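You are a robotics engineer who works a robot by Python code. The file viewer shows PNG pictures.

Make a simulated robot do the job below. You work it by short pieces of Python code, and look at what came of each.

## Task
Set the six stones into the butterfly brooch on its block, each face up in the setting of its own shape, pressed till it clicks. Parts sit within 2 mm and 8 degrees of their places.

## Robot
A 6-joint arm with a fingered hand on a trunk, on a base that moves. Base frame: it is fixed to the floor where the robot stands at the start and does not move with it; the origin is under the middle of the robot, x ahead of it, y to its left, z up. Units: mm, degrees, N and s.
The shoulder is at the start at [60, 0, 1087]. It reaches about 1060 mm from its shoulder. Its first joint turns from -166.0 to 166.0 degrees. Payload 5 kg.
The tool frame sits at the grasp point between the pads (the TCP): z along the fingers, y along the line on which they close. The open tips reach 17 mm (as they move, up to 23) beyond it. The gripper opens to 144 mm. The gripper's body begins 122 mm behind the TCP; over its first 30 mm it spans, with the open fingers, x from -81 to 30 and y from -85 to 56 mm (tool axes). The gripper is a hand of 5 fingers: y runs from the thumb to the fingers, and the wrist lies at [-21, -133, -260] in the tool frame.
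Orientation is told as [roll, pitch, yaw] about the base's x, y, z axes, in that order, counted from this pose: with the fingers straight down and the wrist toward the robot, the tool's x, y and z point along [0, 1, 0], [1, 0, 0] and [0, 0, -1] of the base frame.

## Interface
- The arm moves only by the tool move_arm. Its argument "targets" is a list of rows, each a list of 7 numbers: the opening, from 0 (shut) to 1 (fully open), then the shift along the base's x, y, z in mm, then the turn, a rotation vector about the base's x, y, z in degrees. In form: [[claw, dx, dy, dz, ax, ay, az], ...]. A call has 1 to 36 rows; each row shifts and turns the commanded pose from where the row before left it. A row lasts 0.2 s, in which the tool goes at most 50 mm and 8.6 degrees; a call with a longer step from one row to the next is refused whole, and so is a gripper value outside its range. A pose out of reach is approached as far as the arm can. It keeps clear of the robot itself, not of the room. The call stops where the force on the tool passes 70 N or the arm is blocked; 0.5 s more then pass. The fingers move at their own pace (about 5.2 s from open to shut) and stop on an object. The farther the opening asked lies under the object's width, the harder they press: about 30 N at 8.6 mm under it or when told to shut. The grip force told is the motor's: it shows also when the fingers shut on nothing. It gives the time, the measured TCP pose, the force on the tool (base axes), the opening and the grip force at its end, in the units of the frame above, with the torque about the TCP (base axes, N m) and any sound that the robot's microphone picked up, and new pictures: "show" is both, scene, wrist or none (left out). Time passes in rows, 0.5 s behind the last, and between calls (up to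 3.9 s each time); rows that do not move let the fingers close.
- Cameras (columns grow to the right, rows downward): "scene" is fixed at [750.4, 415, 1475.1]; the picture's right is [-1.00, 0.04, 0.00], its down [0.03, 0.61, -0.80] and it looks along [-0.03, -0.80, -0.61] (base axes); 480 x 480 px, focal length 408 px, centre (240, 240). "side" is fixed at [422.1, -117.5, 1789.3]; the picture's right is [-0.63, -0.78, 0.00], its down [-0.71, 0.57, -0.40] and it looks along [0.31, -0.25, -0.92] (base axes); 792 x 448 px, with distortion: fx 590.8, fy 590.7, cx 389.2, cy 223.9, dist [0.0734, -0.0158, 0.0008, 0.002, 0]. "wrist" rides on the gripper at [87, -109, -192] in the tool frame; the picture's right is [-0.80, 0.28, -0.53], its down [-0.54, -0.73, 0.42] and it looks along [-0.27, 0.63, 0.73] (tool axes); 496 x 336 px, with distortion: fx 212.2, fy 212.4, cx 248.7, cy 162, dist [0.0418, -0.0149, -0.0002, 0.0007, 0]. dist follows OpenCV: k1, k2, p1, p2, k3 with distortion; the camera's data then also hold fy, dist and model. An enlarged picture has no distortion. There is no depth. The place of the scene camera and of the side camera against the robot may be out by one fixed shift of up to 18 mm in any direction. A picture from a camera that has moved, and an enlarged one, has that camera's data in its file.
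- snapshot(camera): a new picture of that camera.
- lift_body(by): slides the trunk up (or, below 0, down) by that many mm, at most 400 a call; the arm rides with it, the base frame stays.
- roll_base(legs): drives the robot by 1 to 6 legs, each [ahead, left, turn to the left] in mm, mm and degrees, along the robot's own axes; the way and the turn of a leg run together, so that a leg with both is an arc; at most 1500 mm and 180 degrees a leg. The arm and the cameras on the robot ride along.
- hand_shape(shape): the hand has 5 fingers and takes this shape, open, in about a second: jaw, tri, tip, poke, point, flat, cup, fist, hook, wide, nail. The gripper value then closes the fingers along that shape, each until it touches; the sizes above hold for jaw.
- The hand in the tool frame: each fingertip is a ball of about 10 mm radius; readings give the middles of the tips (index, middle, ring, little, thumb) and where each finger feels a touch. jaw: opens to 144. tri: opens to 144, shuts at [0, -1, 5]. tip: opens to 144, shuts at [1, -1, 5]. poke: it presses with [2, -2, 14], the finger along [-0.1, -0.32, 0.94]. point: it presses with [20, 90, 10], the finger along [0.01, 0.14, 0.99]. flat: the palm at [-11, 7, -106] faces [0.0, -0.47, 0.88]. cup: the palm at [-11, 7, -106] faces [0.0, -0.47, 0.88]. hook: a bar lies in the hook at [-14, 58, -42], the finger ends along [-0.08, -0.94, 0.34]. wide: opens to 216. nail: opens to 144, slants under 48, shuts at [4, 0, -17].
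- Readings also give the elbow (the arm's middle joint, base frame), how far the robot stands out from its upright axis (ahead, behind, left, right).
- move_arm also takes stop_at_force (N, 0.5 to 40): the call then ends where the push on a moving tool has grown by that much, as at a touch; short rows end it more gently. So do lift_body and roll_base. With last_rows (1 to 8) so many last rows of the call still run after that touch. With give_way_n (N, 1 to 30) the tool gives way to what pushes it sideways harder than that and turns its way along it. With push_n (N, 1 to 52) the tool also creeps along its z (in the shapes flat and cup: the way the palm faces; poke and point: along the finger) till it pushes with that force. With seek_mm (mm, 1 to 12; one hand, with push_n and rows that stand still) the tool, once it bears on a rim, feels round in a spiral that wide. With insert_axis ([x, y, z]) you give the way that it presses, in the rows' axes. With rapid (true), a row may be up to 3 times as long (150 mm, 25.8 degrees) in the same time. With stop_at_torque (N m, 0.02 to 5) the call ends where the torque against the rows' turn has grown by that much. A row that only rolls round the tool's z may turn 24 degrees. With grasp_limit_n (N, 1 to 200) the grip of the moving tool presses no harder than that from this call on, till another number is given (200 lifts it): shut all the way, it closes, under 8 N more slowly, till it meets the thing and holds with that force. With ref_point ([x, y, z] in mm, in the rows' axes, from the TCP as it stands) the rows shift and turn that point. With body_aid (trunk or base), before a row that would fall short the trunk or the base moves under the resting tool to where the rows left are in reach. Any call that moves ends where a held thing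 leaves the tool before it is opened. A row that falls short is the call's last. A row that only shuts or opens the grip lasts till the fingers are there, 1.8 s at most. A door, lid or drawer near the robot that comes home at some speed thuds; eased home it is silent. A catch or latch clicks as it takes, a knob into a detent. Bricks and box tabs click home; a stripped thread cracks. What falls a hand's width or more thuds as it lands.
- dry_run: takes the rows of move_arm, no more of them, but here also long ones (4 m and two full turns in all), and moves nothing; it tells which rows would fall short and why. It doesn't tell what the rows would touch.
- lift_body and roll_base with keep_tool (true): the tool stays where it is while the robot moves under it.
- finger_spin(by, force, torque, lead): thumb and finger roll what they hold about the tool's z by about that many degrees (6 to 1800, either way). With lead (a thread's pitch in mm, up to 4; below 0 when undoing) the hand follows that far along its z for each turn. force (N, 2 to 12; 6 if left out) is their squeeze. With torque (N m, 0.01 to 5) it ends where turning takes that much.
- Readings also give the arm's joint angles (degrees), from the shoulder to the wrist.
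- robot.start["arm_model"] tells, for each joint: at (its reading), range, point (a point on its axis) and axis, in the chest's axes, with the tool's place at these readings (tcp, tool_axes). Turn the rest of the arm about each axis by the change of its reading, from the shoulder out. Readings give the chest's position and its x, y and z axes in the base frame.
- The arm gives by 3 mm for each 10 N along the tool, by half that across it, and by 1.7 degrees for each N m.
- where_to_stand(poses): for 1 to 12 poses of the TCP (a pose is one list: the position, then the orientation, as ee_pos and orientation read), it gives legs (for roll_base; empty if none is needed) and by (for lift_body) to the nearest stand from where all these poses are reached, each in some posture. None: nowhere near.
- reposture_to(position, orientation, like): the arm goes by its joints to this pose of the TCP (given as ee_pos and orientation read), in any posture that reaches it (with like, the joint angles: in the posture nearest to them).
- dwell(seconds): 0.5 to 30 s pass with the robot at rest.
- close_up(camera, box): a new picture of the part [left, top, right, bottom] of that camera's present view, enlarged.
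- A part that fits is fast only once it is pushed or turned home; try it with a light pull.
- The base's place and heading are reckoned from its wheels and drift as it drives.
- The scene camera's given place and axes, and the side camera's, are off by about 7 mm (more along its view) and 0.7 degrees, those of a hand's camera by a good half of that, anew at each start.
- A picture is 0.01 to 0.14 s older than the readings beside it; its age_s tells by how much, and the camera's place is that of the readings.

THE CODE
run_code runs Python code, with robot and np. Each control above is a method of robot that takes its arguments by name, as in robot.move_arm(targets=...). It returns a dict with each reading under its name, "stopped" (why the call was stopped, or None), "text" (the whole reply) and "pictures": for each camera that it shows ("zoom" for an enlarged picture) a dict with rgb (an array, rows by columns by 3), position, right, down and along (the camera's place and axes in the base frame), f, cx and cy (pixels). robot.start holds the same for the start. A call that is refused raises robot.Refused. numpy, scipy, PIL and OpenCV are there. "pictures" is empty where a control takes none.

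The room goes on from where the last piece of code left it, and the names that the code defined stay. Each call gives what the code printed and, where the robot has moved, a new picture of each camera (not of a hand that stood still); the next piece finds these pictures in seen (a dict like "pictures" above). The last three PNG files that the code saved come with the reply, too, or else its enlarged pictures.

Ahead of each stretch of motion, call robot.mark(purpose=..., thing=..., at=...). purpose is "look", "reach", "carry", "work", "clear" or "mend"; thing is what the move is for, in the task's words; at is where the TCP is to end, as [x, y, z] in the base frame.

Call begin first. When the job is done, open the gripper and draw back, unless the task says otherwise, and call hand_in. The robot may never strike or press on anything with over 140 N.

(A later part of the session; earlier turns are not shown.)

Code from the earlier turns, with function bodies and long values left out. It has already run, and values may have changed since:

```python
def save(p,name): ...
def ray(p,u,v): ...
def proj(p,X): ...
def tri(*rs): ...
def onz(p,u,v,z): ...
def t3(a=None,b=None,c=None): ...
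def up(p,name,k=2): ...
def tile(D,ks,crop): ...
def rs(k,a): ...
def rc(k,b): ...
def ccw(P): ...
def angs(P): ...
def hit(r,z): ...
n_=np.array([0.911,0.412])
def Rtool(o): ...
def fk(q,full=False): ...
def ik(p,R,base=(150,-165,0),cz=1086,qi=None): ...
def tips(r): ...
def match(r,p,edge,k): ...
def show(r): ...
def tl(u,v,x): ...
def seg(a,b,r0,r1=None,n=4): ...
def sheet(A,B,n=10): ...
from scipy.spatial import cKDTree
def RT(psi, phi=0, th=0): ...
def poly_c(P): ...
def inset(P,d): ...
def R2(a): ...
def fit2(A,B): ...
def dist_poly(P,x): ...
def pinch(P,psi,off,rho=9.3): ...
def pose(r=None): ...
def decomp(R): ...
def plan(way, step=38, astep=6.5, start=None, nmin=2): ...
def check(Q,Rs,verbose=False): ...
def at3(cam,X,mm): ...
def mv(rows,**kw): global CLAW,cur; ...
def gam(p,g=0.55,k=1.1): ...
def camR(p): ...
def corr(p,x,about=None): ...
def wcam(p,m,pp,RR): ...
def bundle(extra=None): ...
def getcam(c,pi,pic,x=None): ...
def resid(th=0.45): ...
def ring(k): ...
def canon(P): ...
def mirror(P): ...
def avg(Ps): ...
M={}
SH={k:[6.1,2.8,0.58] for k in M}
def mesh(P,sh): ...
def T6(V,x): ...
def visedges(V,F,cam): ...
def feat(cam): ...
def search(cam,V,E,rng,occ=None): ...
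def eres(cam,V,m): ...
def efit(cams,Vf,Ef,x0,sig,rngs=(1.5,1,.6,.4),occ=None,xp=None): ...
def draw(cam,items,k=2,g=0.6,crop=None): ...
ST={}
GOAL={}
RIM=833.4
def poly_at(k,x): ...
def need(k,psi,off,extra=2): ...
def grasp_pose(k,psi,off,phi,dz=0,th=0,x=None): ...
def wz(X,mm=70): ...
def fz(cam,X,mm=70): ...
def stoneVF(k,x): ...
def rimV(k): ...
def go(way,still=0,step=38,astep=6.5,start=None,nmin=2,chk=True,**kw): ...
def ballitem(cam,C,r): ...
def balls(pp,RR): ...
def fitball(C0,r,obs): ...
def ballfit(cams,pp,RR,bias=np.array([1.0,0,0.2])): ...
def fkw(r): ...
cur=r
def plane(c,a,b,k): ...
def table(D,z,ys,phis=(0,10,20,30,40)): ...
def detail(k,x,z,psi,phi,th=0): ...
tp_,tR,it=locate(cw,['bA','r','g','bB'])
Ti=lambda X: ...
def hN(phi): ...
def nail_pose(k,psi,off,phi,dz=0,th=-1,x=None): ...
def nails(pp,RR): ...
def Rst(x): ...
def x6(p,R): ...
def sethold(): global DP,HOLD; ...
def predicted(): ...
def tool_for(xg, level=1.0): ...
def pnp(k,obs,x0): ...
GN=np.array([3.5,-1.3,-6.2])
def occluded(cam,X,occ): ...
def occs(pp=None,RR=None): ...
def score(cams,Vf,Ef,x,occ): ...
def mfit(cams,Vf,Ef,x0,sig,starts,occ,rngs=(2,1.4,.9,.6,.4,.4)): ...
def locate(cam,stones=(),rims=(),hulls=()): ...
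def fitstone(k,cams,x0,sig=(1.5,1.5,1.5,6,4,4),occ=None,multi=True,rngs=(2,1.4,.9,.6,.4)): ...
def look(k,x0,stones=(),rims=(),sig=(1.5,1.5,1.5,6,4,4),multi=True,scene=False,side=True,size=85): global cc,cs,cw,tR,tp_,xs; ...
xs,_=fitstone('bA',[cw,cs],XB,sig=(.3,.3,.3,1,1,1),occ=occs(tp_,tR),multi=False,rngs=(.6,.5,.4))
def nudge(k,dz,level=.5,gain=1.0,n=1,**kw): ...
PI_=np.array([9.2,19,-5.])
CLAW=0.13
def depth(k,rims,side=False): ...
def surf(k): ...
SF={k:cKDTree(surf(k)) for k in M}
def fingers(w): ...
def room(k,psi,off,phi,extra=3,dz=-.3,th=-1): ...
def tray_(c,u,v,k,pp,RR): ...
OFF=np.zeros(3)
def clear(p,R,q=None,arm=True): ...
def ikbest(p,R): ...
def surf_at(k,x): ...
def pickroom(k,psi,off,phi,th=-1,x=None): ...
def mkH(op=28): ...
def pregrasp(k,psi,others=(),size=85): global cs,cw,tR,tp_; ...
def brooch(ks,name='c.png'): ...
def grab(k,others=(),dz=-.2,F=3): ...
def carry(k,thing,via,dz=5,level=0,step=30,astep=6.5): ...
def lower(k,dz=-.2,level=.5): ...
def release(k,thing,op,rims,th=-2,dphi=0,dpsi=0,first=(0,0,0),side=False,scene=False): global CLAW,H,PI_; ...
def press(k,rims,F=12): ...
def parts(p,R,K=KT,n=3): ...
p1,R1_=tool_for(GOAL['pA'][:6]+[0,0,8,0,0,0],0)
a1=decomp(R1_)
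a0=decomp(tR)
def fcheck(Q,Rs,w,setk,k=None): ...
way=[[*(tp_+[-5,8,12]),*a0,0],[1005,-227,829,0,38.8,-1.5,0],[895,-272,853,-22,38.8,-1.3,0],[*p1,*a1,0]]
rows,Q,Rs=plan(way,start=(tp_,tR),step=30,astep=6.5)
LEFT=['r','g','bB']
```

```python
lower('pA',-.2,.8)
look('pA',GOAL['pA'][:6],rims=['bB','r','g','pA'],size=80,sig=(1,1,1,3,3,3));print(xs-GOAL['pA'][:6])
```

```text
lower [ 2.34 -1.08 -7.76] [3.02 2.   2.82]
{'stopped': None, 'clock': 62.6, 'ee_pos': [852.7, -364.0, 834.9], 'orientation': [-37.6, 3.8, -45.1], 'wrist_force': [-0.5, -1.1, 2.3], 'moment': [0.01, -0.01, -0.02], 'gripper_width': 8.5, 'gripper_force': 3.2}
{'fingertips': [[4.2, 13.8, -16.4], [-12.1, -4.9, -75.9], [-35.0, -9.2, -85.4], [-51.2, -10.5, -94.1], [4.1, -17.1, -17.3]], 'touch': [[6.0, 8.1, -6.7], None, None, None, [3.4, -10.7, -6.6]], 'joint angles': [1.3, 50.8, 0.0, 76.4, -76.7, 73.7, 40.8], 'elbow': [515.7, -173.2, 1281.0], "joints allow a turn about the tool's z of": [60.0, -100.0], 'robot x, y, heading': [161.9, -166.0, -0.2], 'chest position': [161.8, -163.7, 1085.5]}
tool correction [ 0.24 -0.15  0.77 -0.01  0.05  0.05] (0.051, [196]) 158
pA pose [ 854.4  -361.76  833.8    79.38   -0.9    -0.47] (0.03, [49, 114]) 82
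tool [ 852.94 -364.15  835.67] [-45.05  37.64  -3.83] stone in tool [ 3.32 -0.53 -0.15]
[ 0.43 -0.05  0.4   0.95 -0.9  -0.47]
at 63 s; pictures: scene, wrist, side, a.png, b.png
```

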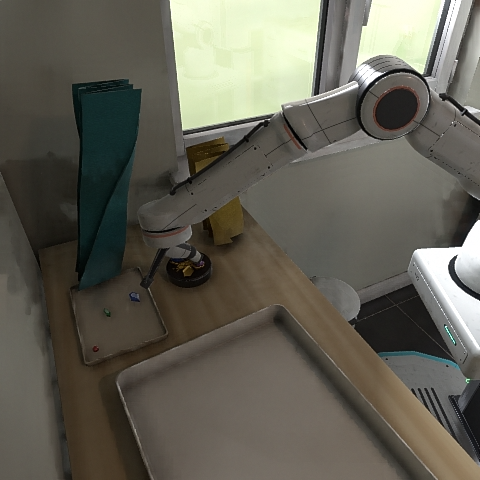

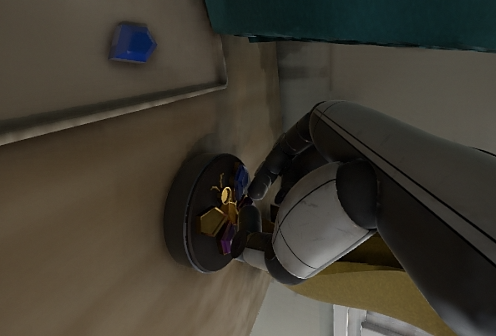

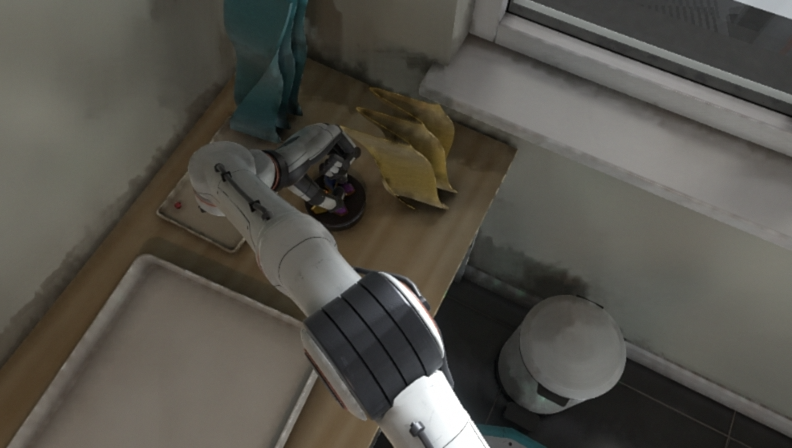

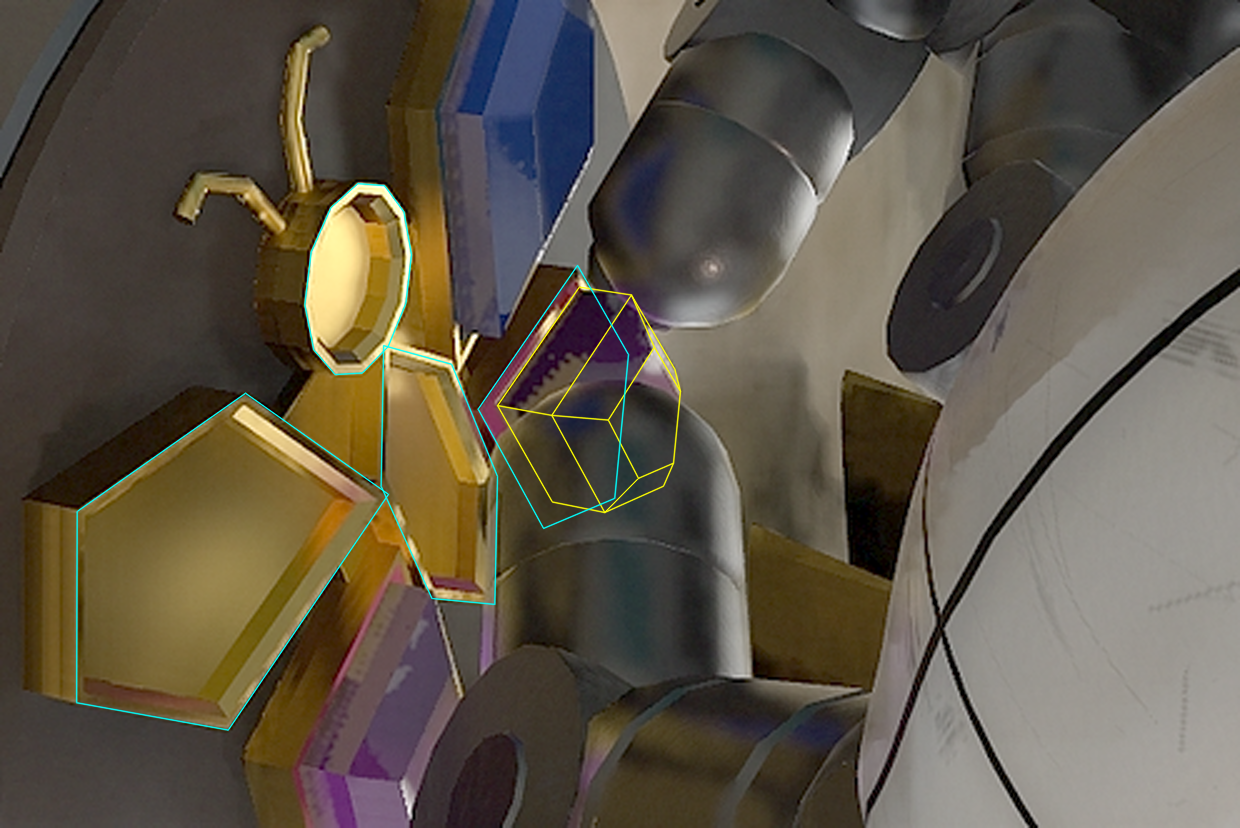

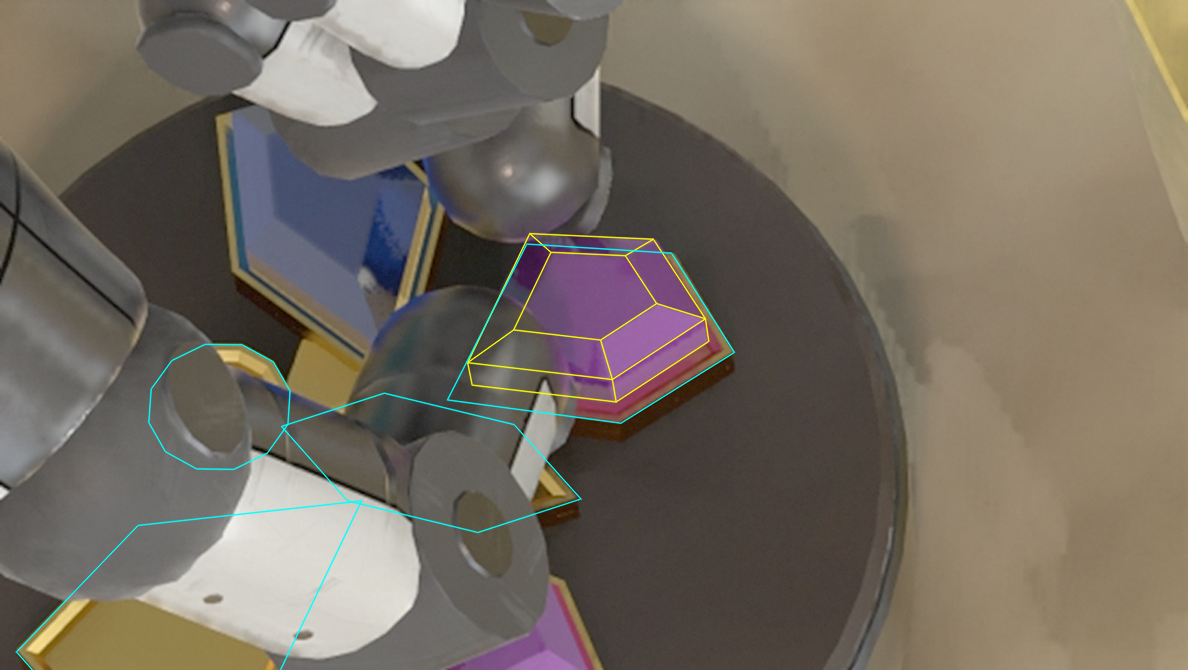

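```python
H=mkH(17);best=None
for dphi in(-10,-7,-4,0):
    R=RT(-50,37.6+dphi,-3);p=np.array([*GOAL['pA'][:2],RIM+6])-R@[9.2,15,-5];d=clear(p,R,np.array(cur['joint angles']))[0];print(dphi,round(d['y']),round(d['t']))
    if best is None and min(d['y'],d['t'])>18: best=dphi
release('pA','purple wing stone',.12,['bB','r','g','pA'],first=(-.2,0,.2),dphi=best,dpsi=-5,th=-3)
```

```text
-10 18 56
-7 22 53
-4 26 50
0 31 46
{'y': 17.8, 't': 33.0, 'w': 176.1, 'b': 114.1, 'e': 0.0} 3 rows
{'stopped': None, 'clock': 64.9, 'ee_pos': [837.7, -358.4, 840.9], 'orientation': [-27.7, 2.9, -49.9], 'wrist_force': [1.2, 0.4, 0.7], 'moment': [-0.01, 0.03, -0.01], 'gripper_width': 17.9, 'gripper_force': 0.0}
{'fingertips': [[4.2, 19.4, -14.8], [-11.6, -4.5, -66.5], [-35.0, -10.6, -78.2], [-51.1, -11.7, -87.7], [3.2, -19.5, -18.6]], 'joint angles': [3.1, 43.6, 0.0, 85.1, -71.1, 66.1, 51.5], 'elbow': [490.0, -182.2, 1314.7], "joints allow a turn about the tool's z of": [70.0, -120.0], 'robot x, y, heading': [161.9, -166.0, -0.2], 'chest position': [161.8, -163.8, 1085.5]}
tool correction [-1.39  1.08  1.17 -0.07  0.03  0.01] (0.047, [210]) 155
pA pose [ 854.03 -361.72  832.34   78.97   -0.43    0.52] (0.025, [130]) 85
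tool [ 836.31 -357.32  842.07] [-49.89  27.77  -2.87] stone in tool [13.66 15.24  2.96]
rel [ 0.05 -0.01 -1.06  0.53 -0.43  0.52] nail [ 0.06 -0.39  8.06]
at 65 s; pictures: scene, wrist, side, a.png
```

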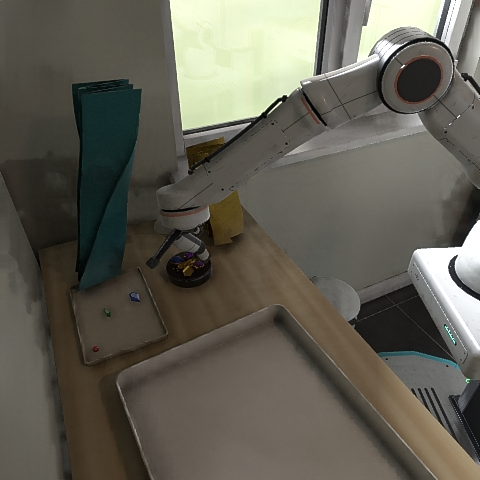

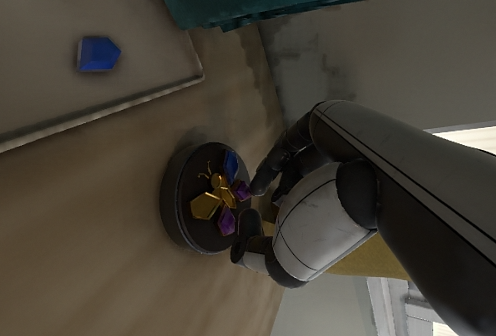

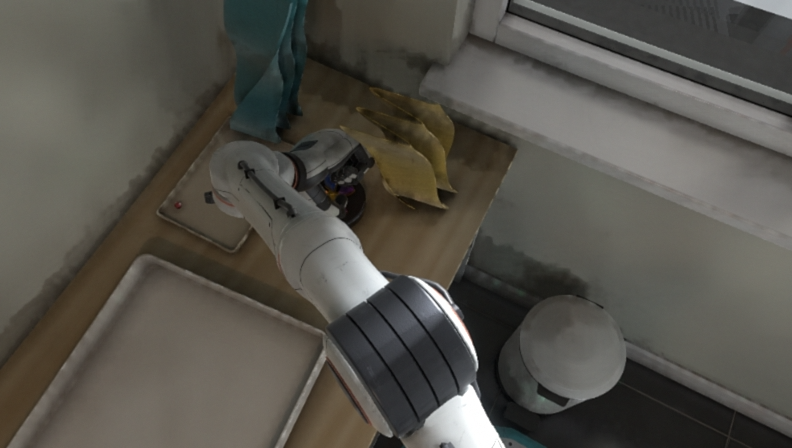

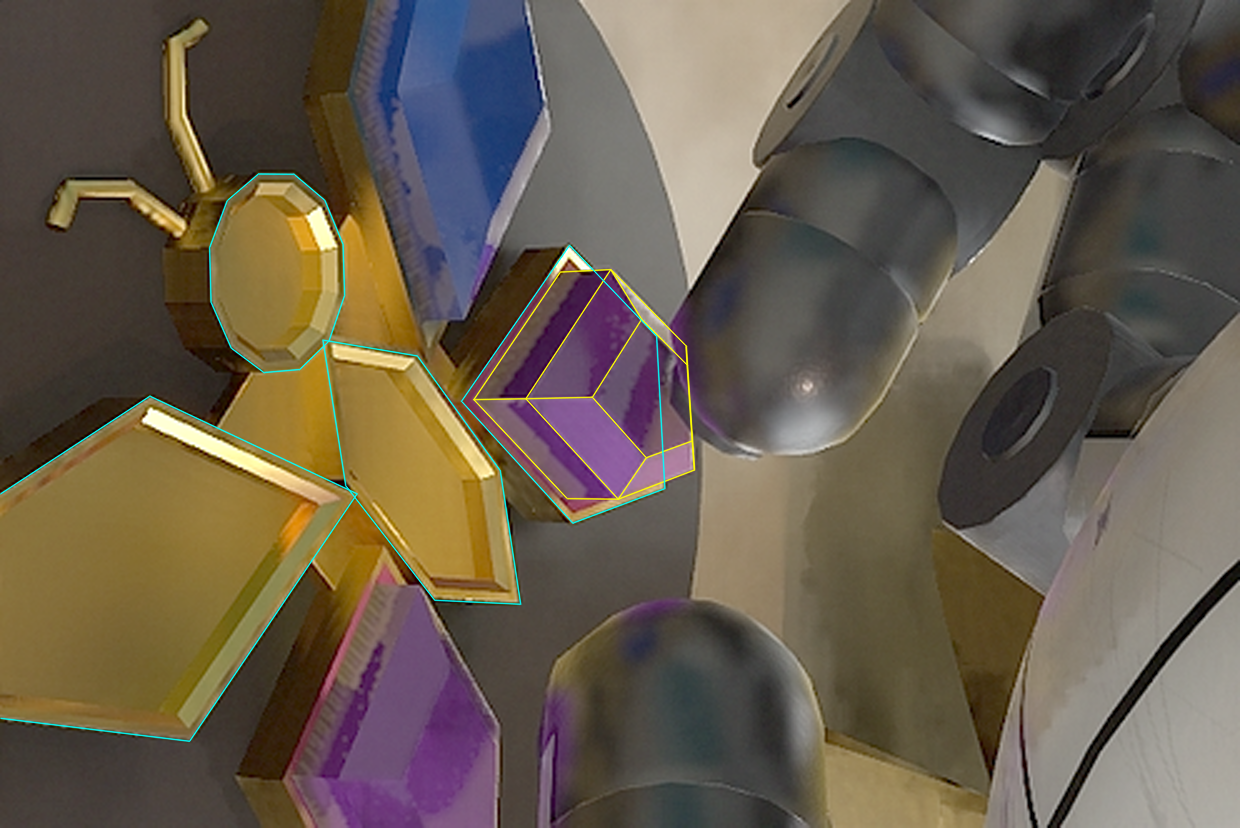

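```python
def press(k,rims,F=12,dth=0):
    e=(GOAL[k][:3]-(tp_+tR@PI_));ps=decomp(tR)[0];v=R2(ps)@[0,1]
    r=mv([[CLAW,*e[:2],min(e[2]+7.8,0),*(v*dth),0]]+[[CLAW,0,0,-1.2,0,0,0]]*9,stop_at_force=F,grasp_limit_n=200);print('HEARD',r.get('heard'))
    depth(k,rims)
press('pA',['bB','r','g','pA'],dth=2)
LEFT=['r','g','bB'];H=mkH(12)
print(ST['r'][3],GOAL['r'][3])
for ps in(-42.3,-27,47.7,62,77.7):
    for ph in(5,10,15,20): pickroom('r',ps,0,ph)
for ps in(-40,-25,-10):
    for ph in(10,15,20): room('r',ps,0,ph)
```

```text
{'stopped': "stopped in row 9: the force on the tool changed by as much as was asked; the commanded pose now lies on the row's line, as far along as the tool got", 'clock': 67.3, 'ee_pos': [836.5, -358.2, 839.1], 'orientation': [-27.4, 4.4, -50.2], 'wrist_force': [-1.9, -1.2, 2.8], 'moment': [-0.03, -0.02, 0.0], 'gripper_width': 18.0, 'gripper_force': 0.1}
{'fingertips': [[3.8, 19.2, -16.2], [-11.6, -4.5, -66.5], [-35.0, -10.6, -78.2], [-51.1, -11.7, -87.7], [3.2, -19.5, -18.6]], 'touch': [[8.8, 12.7, -4.8], None, None, None, None], 'joint angles': [3.7, 44.2, 0.0, 83.9, -69.1, 66.2, 49.5], 'elbow': [493.6, -182.8, 1315.8], "joints allow a turn about the tool's z of": [70.0, -120.0], 'robot x, y, heading': [161.9, -166.0, -0.2], 'chest position': [161.6, -163.8, 1085.4], 'heard': 'snap', 'stopped in row 9': "the force on the tool changed by as much as was asked; the commanded pose now lies on the row's line, as far along as the tool got"}
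HEARD snap
tool correction [ 0.74  0.64  0.64 -0.04  0.01  0.  ] (0.027, [212]) 161
pA pose [ 853.95 -361.7   831.21   78.92   -0.75    0.02] (0.035, [132]) 74
tool [ 837.24 -357.56  839.74] [-50.2   27.43  -4.38] stone in tool [12.46 14.49  1.92]
rel [-0.03  0.01 -2.19  0.48 -0.75  0.02]
2.6735915005104984 35.125471488864505
pick r -42.3 0 5 dev 0 {} {'y': 248, 't': 96, 'w': 2, 'b': 50, 'e': 0} [-11.  66.   0.  48. -57.  62.  56.]
pick r -42.3 0 10 dev 0 {} {'y': 257, 't': 101, 'w': -13, 'b': 49, 'e': 0} [-12.  71.   0.  38. -60.  72.  48.]
pick r -42.3 0 15 dev 0 {} {'y': 264, 't': 105, 'w': -27, 'b': 48, 'e': 0} [-13.  81.   0.  21. -64.  85.  36.]
pick r -42.3 0 20 dev 0 {} {'y': 272, 't': 109, 'w': -40, 'b': 48, 'e': 11} [-14.  86.   0.  12. -68.  92.  29.]
pick r -27 0 5 dev 1 {} {'y': 229, 't': 88, 'w': 17, 'b': 55, 'e': 0} [ -9.  60.   0.  58. -51.  46.  48.]
pick r -27 0 10 dev 1 {} {'y': 243, 't': 96, 'w': 11, 'b': 51, 'e': 0} [-11.  63.   0.  53. -55.  54.  44.]
pick r -27 0 15 dev 1 {} {'y': 256, 't': 102, 'w': 4, 'b': 47, 'e': 0} [-12.  67.   0.  47. -59.  61.  40.]
pick r -27 0 20 dev 1 {} {'y': 267, 't': 106, 'w': -3, 'b': 44, 'e': 0} [-13.  71.   0.  39. -62.  69.  34.]
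pick r 47.7 0 5 dev 0 {} {'y': 102, 't': 65, 'w': 7, 'b': 94, 'e': 0} [  3.  66.   0.  48.  23.  51. -88.]
pick r 47.7 0 10 dev 0 {} {'y': 114, 't': 83, 'w': 8, 'b': 87, 'e': 0} [  2.  62.   0.  56.  26.  43. -89.]
pick r 47.7 0 15 dev 0 {} {'y': 126, 't': 102, 'w': 10, 'b': 79, 'e': 0} [  1.  59.   0.  62.  29.  35. -91.]
pick r 47.7 0 20 dev 0 {} {'y': 138, 't': 122, 'w': 11, 'b': 70, 'e': 0} [ -0.  56.   0.  68.  32.  27. -93.]
pick r 62 0 5 dev 1 {} {'y': 88, 't': 44, 'w': 1, 'b': 82, 'e': 0} [   4.   75.    0.   31.   17.   70. -102.]
pick r 62 0 10 dev 1 {} {'y': 96, 't': 57, 'w': 7, 'b': 75, 'e': 0} [   4.   68.    0.   45.   23.   58. -106.]
pick r 62 0 15 dev 1 {} {'y': 104, 't': 71, 'w': 12, 'b': 68, 'e': 0} [   3.   63.    0.   54.   29.   49. -110.]
pick r 62 0 20 dev 1 {} {'y': 111, 't': 87, 'w': 16, 'b': 61, 'e': 0} [   2.   59.    0.   62.   36.   41. -115.]
pick r 77.7 0 5 dev 0 {} {'y': 80, 't': 32, 'w': -4, 'b': 67, 'e': 16} [   5.   85.    0.   12. -118.  -88.  114.]
pick r 77.7 0 10 dev 0 {} {'y': 82, 't': 37, 'w': 4, 'b': 62, 'e': 0} [   5.   85.    0.   12.   12.   85. -119.]
pick r 77.7 0 15 dev 0 {} {'y': 86, 't': 43, 'w': 8, 'b': 57, 'e': 0} [   5.   71.    0.   39.   22.   68. -125.]
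pick r 77.7 0 20 dev 0 {} {'y': 88, 't': 53, 'w': 13, 'b': 51, 'e': 0} [   4.   65.    0.   50.   30.   58. -130.]
r -40 0 10 dev 0 {'bA': -0.4, 'bB': -3.3} y30 t44 [-66.  37.  66.]
r -40 0 15 dev 0 {'bA': -0.4, 'bB': -2.8} y40 t39 [-68.  44.  62.]
r -40 0 20 dev 0 {'bA': -0.2, 'bB': -2.5} y51 t35 [-70.  50.  59.]
r -25 0 10 dev 0 {'bA': 0.2, 'bB': -3.4} y26 t46 [-63.  24.  57.]
r -25 0 15 dev 0 {'bA': 0.3, 'bB': -3.0} y38 t44 [-69.  30.  58.]
r -25 0 20 dev 0 {'bA': 0.9, 'bB': -2.8} y50 t43 [-73.  36.  57.]
r -10 0 10 dev 0 {'bB': -3.2, 'g': 1.3} y18 t46 [-44.  11.  30.]
r -10 0 15 dev 0 {'bB': -2.9, 'g': 1.4} y30 t46 [-64.  16.  46.]
r -10 0 20 dev 0 {'bB': -2.7, 'g': 2.1} y42 t45 [-76.  21.  54.]
at 67 s; pictures: scene, wrist, side, a.png
```

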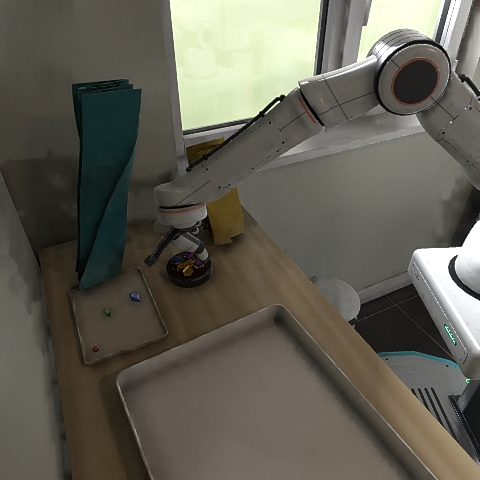

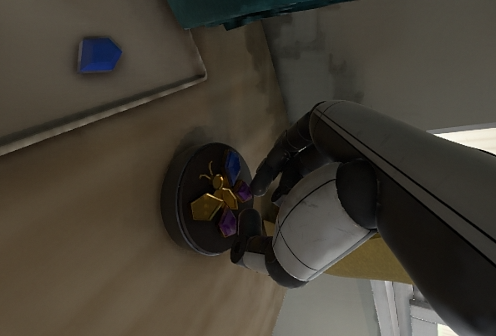

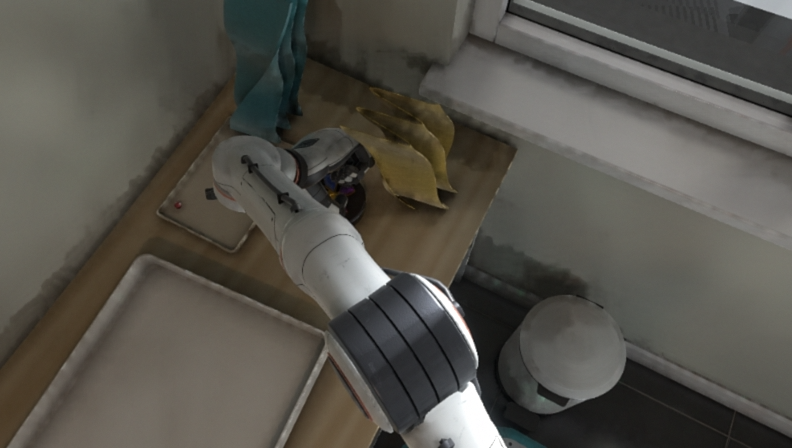

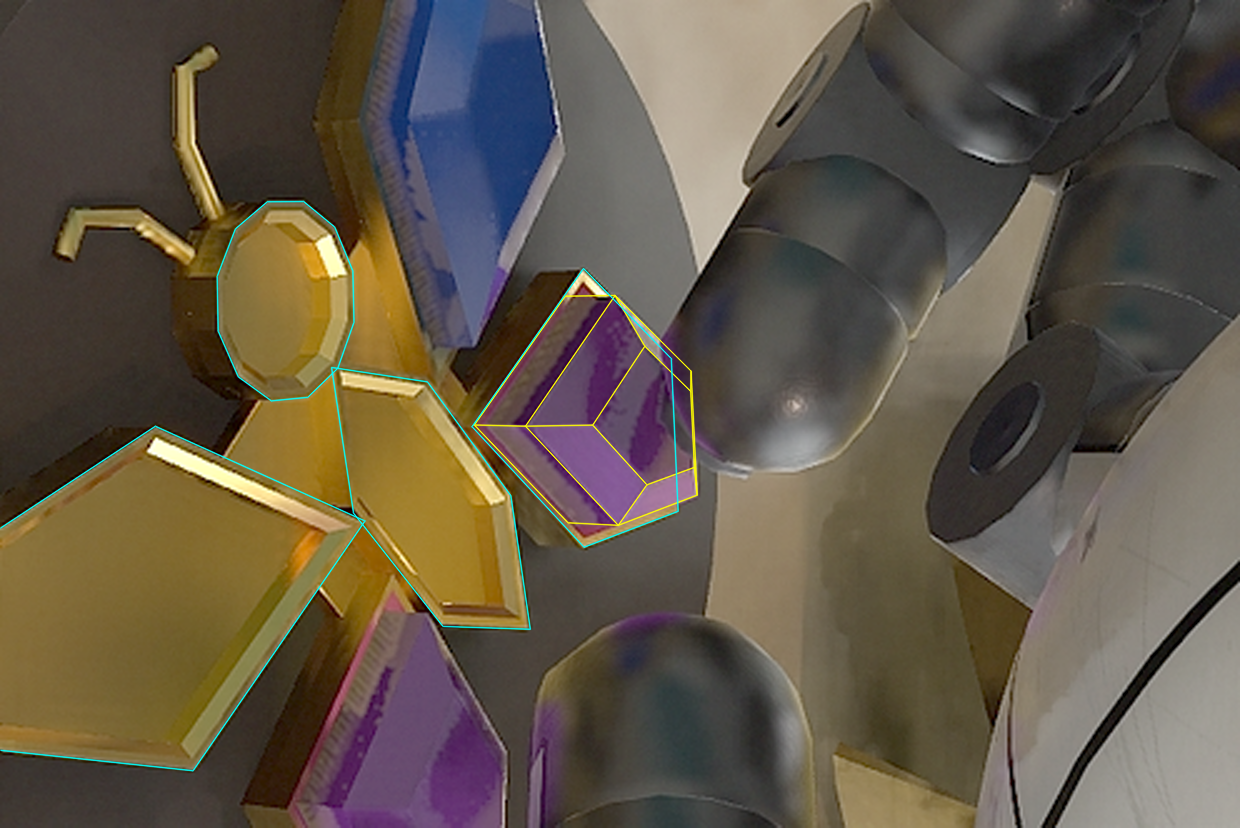

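```python
import inspect
print(ST);print(GOAL);print(OFF,GN)
H=mkH(14)
for psi in (-42.3,-27.3,-12.3,17.7,47.7,77.7):
    for phi in (5,10,15,20):
        pickroom('r',psi,0,phi)
```

```text
{'bA': array([ 996.27, -159.39,  805.85,  140.65,    0.09,   -0.08]), 'bB': array([ 977.72, -251.37,  805.76,  134.94,    0.26,   -0.09]), 'pB': array([ 943.19, -173.25,  805.89,   -1.15,    0.23,   -0.14]), 'pA': array([1061.77, -245.32,  805.54,  124.86,    0.53,    0.1 ]), 'g': array([1030.11, -205.84,  805.77,  129.76,    0.38,   -0.1 ]), 'r': array([1032.83, -108.73,  806.02,    2.67,    0.16,    0.03])}
{'bA': array([ 884.54, -347.52,  833.4 ,  162.37,    0.  ,    0.  ,    2.  ]), 'bB': array([ 854.47, -305.23,  833.4 ,  -92.21,    0.  ,    0.  ,    1.99]), 'pA': array([ 853.97, -361.71,  833.4 ,   78.44,    0.  ,    0.  ,    2.04]), 'pB': array([ 830.97, -329.09,  833.4 ,   -7.71,    0.  ,    0.  ,    2.05]), 'g': array([ 852.82, -338.07,  833.4 ,   36.  ,    0.  ,    0.  ,    1.95]), 'r': array([ 873.23, -323.93,  833.4 ,   35.13,    0.  ,    0.  ,    2.03])}
[0. 0. 0.] [ 3.5 -1.3 -6.2]
pick r -42.3 0 5 dev 0 {} {'y': 248, 't': 96, 'w': 2, 'b': 50, 'e': 0} [-11.  66.   0.  48. -57.  62.  56.]
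pick r -42.3 0 10 dev 0 {} {'y': 257, 't': 101, 'w': -13, 'b': 49, 'e': 0} [-12.  71.   0.  38. -60.  72.  48.]
pick r -42.3 0 15 dev 0 {} {'y': 264, 't': 105, 'w': -27, 'b': 48, 'e': 0} [-13.  81.   0.  21. -64.  85.  36.]
pick r -42.3 0 20 dev 0 {} {'y': 272, 't': 109, 'w': -40, 'b': 47, 'e': 11} [-14.  86.   0.  12. -68.  92.  29.]
pick r -27.3 0 5 dev 0 {} {'y': 230, 't': 88, 'w': 17, 'b': 54, 'e': 0} [ -9.  61.   0.  58. -51.  47.  48.]
pick r -27.3 0 10 dev 0 {} {'y': 243, 't': 96, 'w': 11, 'b': 51, 'e': 0} [-11.  63.   0.  53. -55.  54.  44.]
pick r -27.3 0 15 dev 0 {} {'y': 257, 't': 102, 'w': 4, 'b': 47, 'e': 0} [-12.  67.   0.  46. -59.  62.  40.]
pick r -27.3 0 20 dev 0 {} {'y': 267, 't': 106, 'w': -3, 'b': 44, 'e': 0} [-13.  72.   0.  38. -63.  70.  34.]
pick r -12.3 0 5 dev 0 {} {'y': 204, 't': 88, 'w': 6, 'b': 62, 'e': 0} [ -7.  58.   0.  63. -40.  34.  32.]
pick r -12.3 0 10 dev 0 {} {'y': 222, 't': 96, 'w': 4, 'b': 57, 'e': 0} [ -8.  59.   0.  61. -47.  39.  34.]
pick r -12.3 0 15 dev 0 {} {'y': 239, 't': 101, 'w': 1, 'b': 52, 'e': 0} [-10.  61.   0.  58. -53.  45.  34.]
pick r -12.3 0 20 dev 0 {} {'y': 254, 't': 106, 'w': -1, 'b': 47, 'e': 0} [-12.  63.   0.  54. -59.  50.  33.]
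pick r 17.7 0 5 dev 0 {} {'y': 148, 't': 100, 'w': -3, 'b': 83, 'e': 0} [ -1.  58.   0.  63.   8.  27. -37.]
pick r 17.7 0 10 dev 0 {} {'y': 166, 't': 107, 'w': -3, 'b': 77, 'e': 0} [ -3.  57.   0.  66.  -4.  24. -26.]
pick r 17.7 0 15 dev 0 {} {'y': 185, 't': 112, 'w': -4, 'b': 70, 'e': 0} [ -5.  56.   0.  67. -18.  22. -13.]
pick r 17.7 0 20 dev 0 {} {'y': 203, 't': 118, 'w': -4, 'b': 64, 'e': 0} [ -7.  55.   0.  69. -34.  21.   1.]
pick r 47.7 0 5 dev 0 {} {'y': 102, 't': 65, 'w': 6, 'b': 94, 'e': 0} [  3.  66.   0.  48.  23.  51. -88.]
pick r 47.7 0 10 dev 0 {} {'y': 114, 't': 83, 'w': 8, 'b': 87, 'e': 0} [  2.  62.   0.  56.  26.  43. -89.]
pick r 47.7 0 15 dev 0 {} {'y': 126, 't': 102, 'w': 9, 'b': 79, 'e': 0} [  1.  59.   0.  62.  29.  35. -91.]
pick r 47.7 0 20 dev 0 {} {'y': 138, 't': 122, 'w': 11, 'b': 70, 'e': 0} [ -0.  56.   0.  68.  32.  27. -93.]
pick r 77.7 0 5 dev 0 {} {'y': 80, 't': 32, 'w': -4, 'b': 67, 'e': 16} [   5.   85.    0.   12. -118.  -88.  114.]
pick r 77.7 0 10 dev 0 {} {'y': 82, 't': 37, 'w': 4, 'b': 62, 'e': 0} [   5.   85.    0.   12.   12.   85. -119.]
pick r 77.7 0 15 dev 0 {} {'y': 86, 't': 43, 'w': 8, 'b': 56, 'e': 0} [   5.   71.    0.   39.   22.   68. -125.]
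pick r 77.7 0 20 dev 0 {} {'y': 88, 't': 53, 'w': 13, 'b': 51, 'e': 0} [   4.   65.    0.   50.   30.   58. -130.]
at 67 s; pictures: none, as the robot has not moved
```

```python
a=robot.snapshot(camera='side')['pictures']['side'];up(gam(a),'a.png',1.7)
b=robot.snapshot(camera='scene')['pictures']['scene'];up(gam(b),'b.png',2)
```

```text
at 67 s; pictures: a.png, b.png
```

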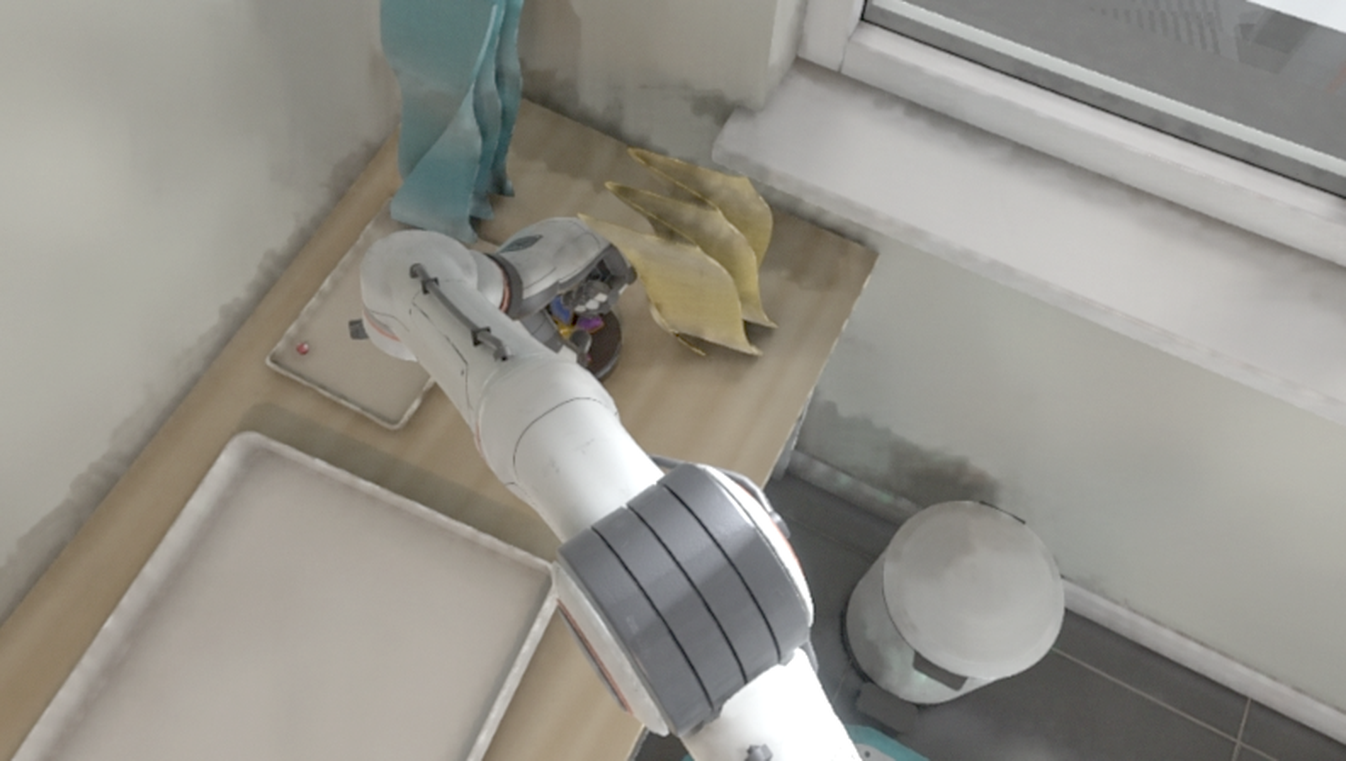

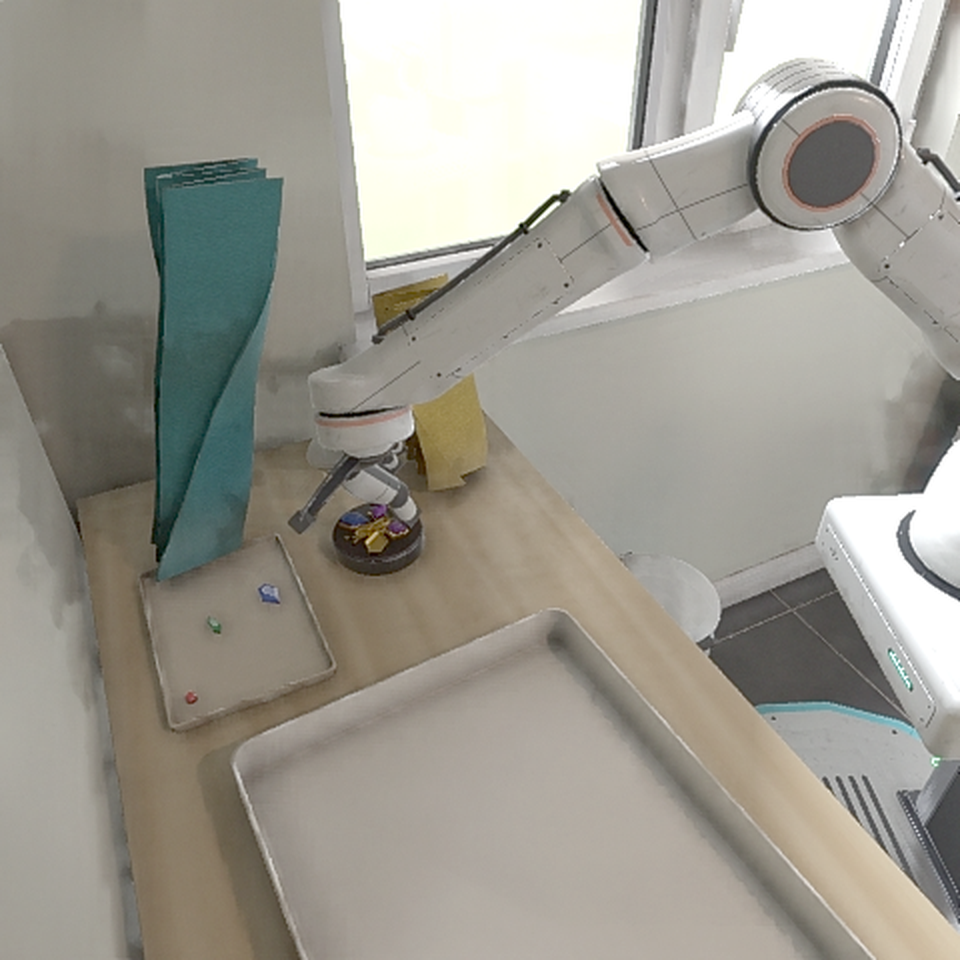

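```python
print(n_)
c1=fz('side',ST['r'][:3]+[10,0,0],150);c2=fz('scene',ST['r'][:3]+[10,0,0],170)
up(gam(c1),'a.png',1.7);up(gam(c2),'b.png',2)
print(c1['rgb'].shape,c2['rgb'].shape)
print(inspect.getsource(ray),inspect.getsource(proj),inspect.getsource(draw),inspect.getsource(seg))
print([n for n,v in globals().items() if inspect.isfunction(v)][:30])
```

```text
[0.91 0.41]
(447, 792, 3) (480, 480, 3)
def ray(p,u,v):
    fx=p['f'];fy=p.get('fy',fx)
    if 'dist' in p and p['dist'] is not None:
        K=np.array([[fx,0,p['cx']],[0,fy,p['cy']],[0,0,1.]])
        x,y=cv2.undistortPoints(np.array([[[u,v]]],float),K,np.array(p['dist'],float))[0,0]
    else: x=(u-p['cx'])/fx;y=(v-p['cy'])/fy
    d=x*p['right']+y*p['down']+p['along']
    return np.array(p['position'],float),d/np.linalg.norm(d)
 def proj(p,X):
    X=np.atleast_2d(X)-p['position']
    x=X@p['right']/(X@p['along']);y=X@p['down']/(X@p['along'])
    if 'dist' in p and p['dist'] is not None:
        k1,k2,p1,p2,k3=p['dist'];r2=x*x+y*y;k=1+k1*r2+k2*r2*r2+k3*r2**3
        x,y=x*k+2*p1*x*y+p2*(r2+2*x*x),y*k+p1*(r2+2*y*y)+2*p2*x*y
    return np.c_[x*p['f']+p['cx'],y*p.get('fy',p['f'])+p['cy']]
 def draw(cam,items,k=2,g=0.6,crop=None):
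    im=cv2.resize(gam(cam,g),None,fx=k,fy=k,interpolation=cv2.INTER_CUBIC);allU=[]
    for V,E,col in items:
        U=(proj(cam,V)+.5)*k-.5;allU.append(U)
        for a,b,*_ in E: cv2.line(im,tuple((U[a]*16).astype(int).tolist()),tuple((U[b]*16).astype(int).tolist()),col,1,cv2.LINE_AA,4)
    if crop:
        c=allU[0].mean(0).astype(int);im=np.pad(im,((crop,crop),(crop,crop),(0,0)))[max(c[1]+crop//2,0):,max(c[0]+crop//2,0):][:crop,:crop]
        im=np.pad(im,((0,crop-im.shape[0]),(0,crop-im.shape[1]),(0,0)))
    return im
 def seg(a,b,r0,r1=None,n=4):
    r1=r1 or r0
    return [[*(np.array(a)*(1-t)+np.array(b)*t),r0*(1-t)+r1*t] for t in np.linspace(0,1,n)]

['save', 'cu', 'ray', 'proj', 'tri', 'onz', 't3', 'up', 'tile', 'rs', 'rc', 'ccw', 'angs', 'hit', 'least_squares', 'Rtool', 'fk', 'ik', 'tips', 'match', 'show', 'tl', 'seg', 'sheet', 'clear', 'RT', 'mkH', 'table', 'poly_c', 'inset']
at 67 s; pictures: a.png, b.png
```

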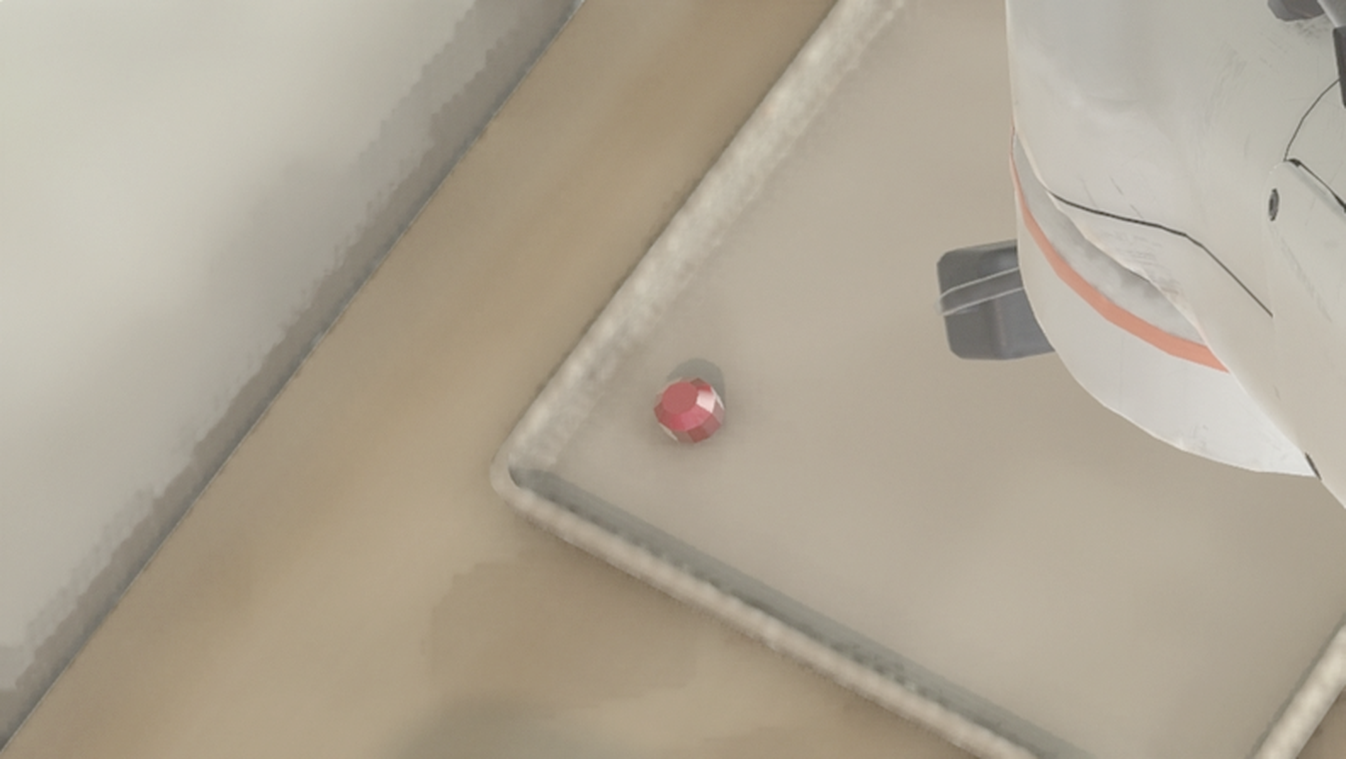

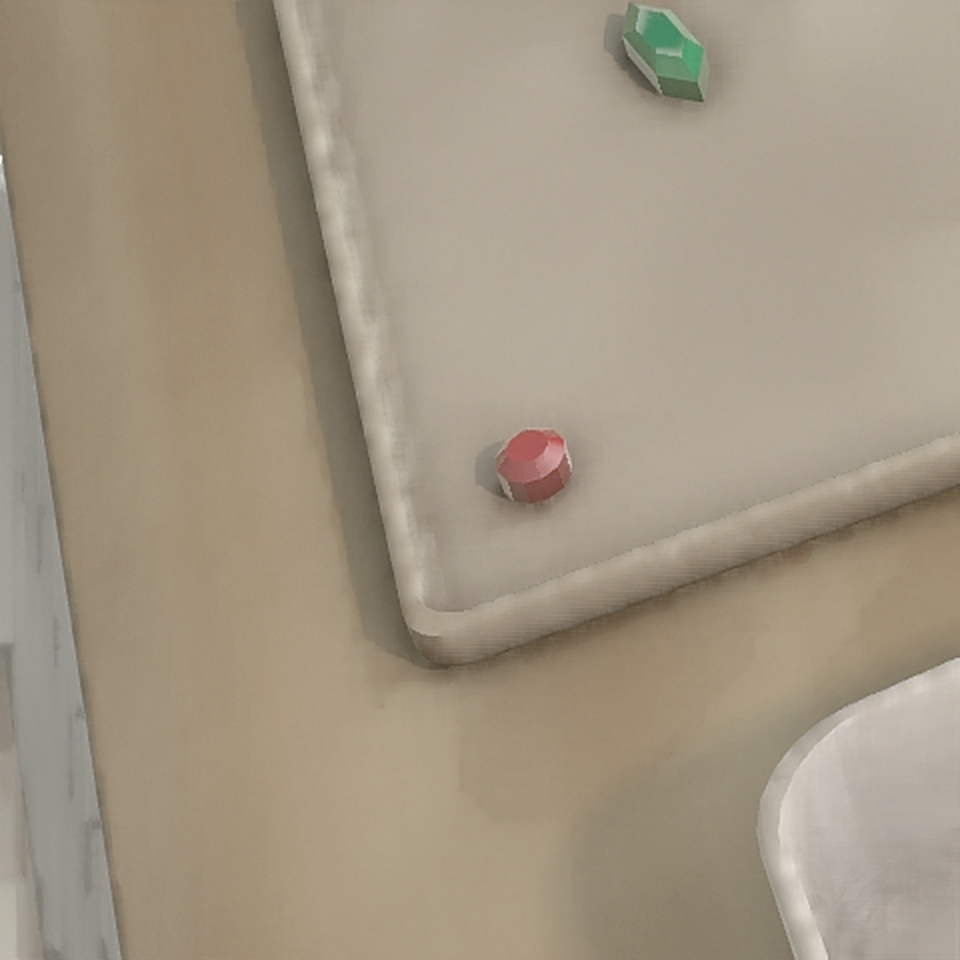

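```python
def onz_(c,u,v,z):
    o,d=ray(c,u,v);return o+d*(z-o[2])/d[2]
def tri_(a,b):
    A=np.zeros((3,3));B=np.zeros(3)
    for o,d in(a,b):
        P=np.eye(3)-np.outer(d,d);A+=P;B+=P@o
    X=np.linalg.solve(A,B);return X,[np.linalg.norm(np.cross(X-o,d)) for o,d in(a,b)]
print(tri_(ray(c1,503/1.7,473/1.7),ray(c2,425/2,622/2)))
print(tri_(ray(c1,511/1.7,470/1.7),ray(c2,433/2,611/2)))
m_=np.array([-n_[1],n_[0]])
for z in(810,812,814):
  for c,k,pts in((c1,1.7,[(510,455),(850,0),(520,497),(1010,757),(493,460),(834,0),(510,507),(990,757)]),(c2,2,[(410,600),(283,0),(470,618),(958,443),(400,600),(272,0),(470,610),(958,433)])):
    print(z,[(round(float(onz_(c,u/k,v/k,z)[:2]@n_),1),round(float(onz_(c,u/k,v/k,z)[:2]@m_),1)) for u,v in pts])
print(ST['r'][:2]@n_,ST['r'][:2]@m_)
for c,k,pts in((c1,1.7,[(584,0),(0,752)]),(c2,2,[(5,190),(122,958)])):
    print([(round(float(onz_(c,u/k,v/k,802)[:2]@n_),1)) for u,v in pts])
```

```text
(array([1041.74,  -73.73,  812.99]), [np.float64(0.4788145402365001), np.float64(0.47881454023610215)])
(array([1040.64,  -75.28,  813.9 ]), [np.float64(0.3878606802915704), np.float64(0.38786068029189463)])
810 [(921.0, -500.5), (919.3, -615.0), (914.0, -494.0), (798.6, -491.0), (923.3, -498.1), (922.2, -613.5), (914.5, -491.3), (802.0, -489.3)]
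810 [(920.7, -505.1), (917.1, -659.2), (912.2, -496.6), (828.0, -494.2), (922.2, -505.9), (919.0, -660.2), (911.9, -498.3), (827.4, -496.4)]
812 [(919.8, -500.1), (918.1, -614.3), (912.8, -493.5), (797.6, -490.5), (922.2, -497.7), (921.0, -612.8), (913.3, -490.9), (801.0, -488.8)]
812 [(920.5, -503.4), (916.9, -657.0), (912.1, -495.0), (828.1, -492.6), (922.0, -504.2), (918.8, -658.0), (911.7, -496.6), (827.5, -494.7)]
814 [(918.6, -499.6), (917.0, -613.6), (911.6, -493.1), (796.7, -490.1), (921.0, -497.2), (919.8, -612.2), (912.1, -490.5), (800.1, -488.4)]
814 [(920.4, -501.7), (916.8, -654.9), (911.9, -493.3), (828.2, -490.9), (921.9, -502.5), (918.7, -655.9), (911.6, -494.9), (827.6, -493.0)]
896.1123943503264 -524.5839893511495
[972.6, 976.3]
[972.8, 975.7]
at 67 s; pictures: none, as the robot has not moved
```

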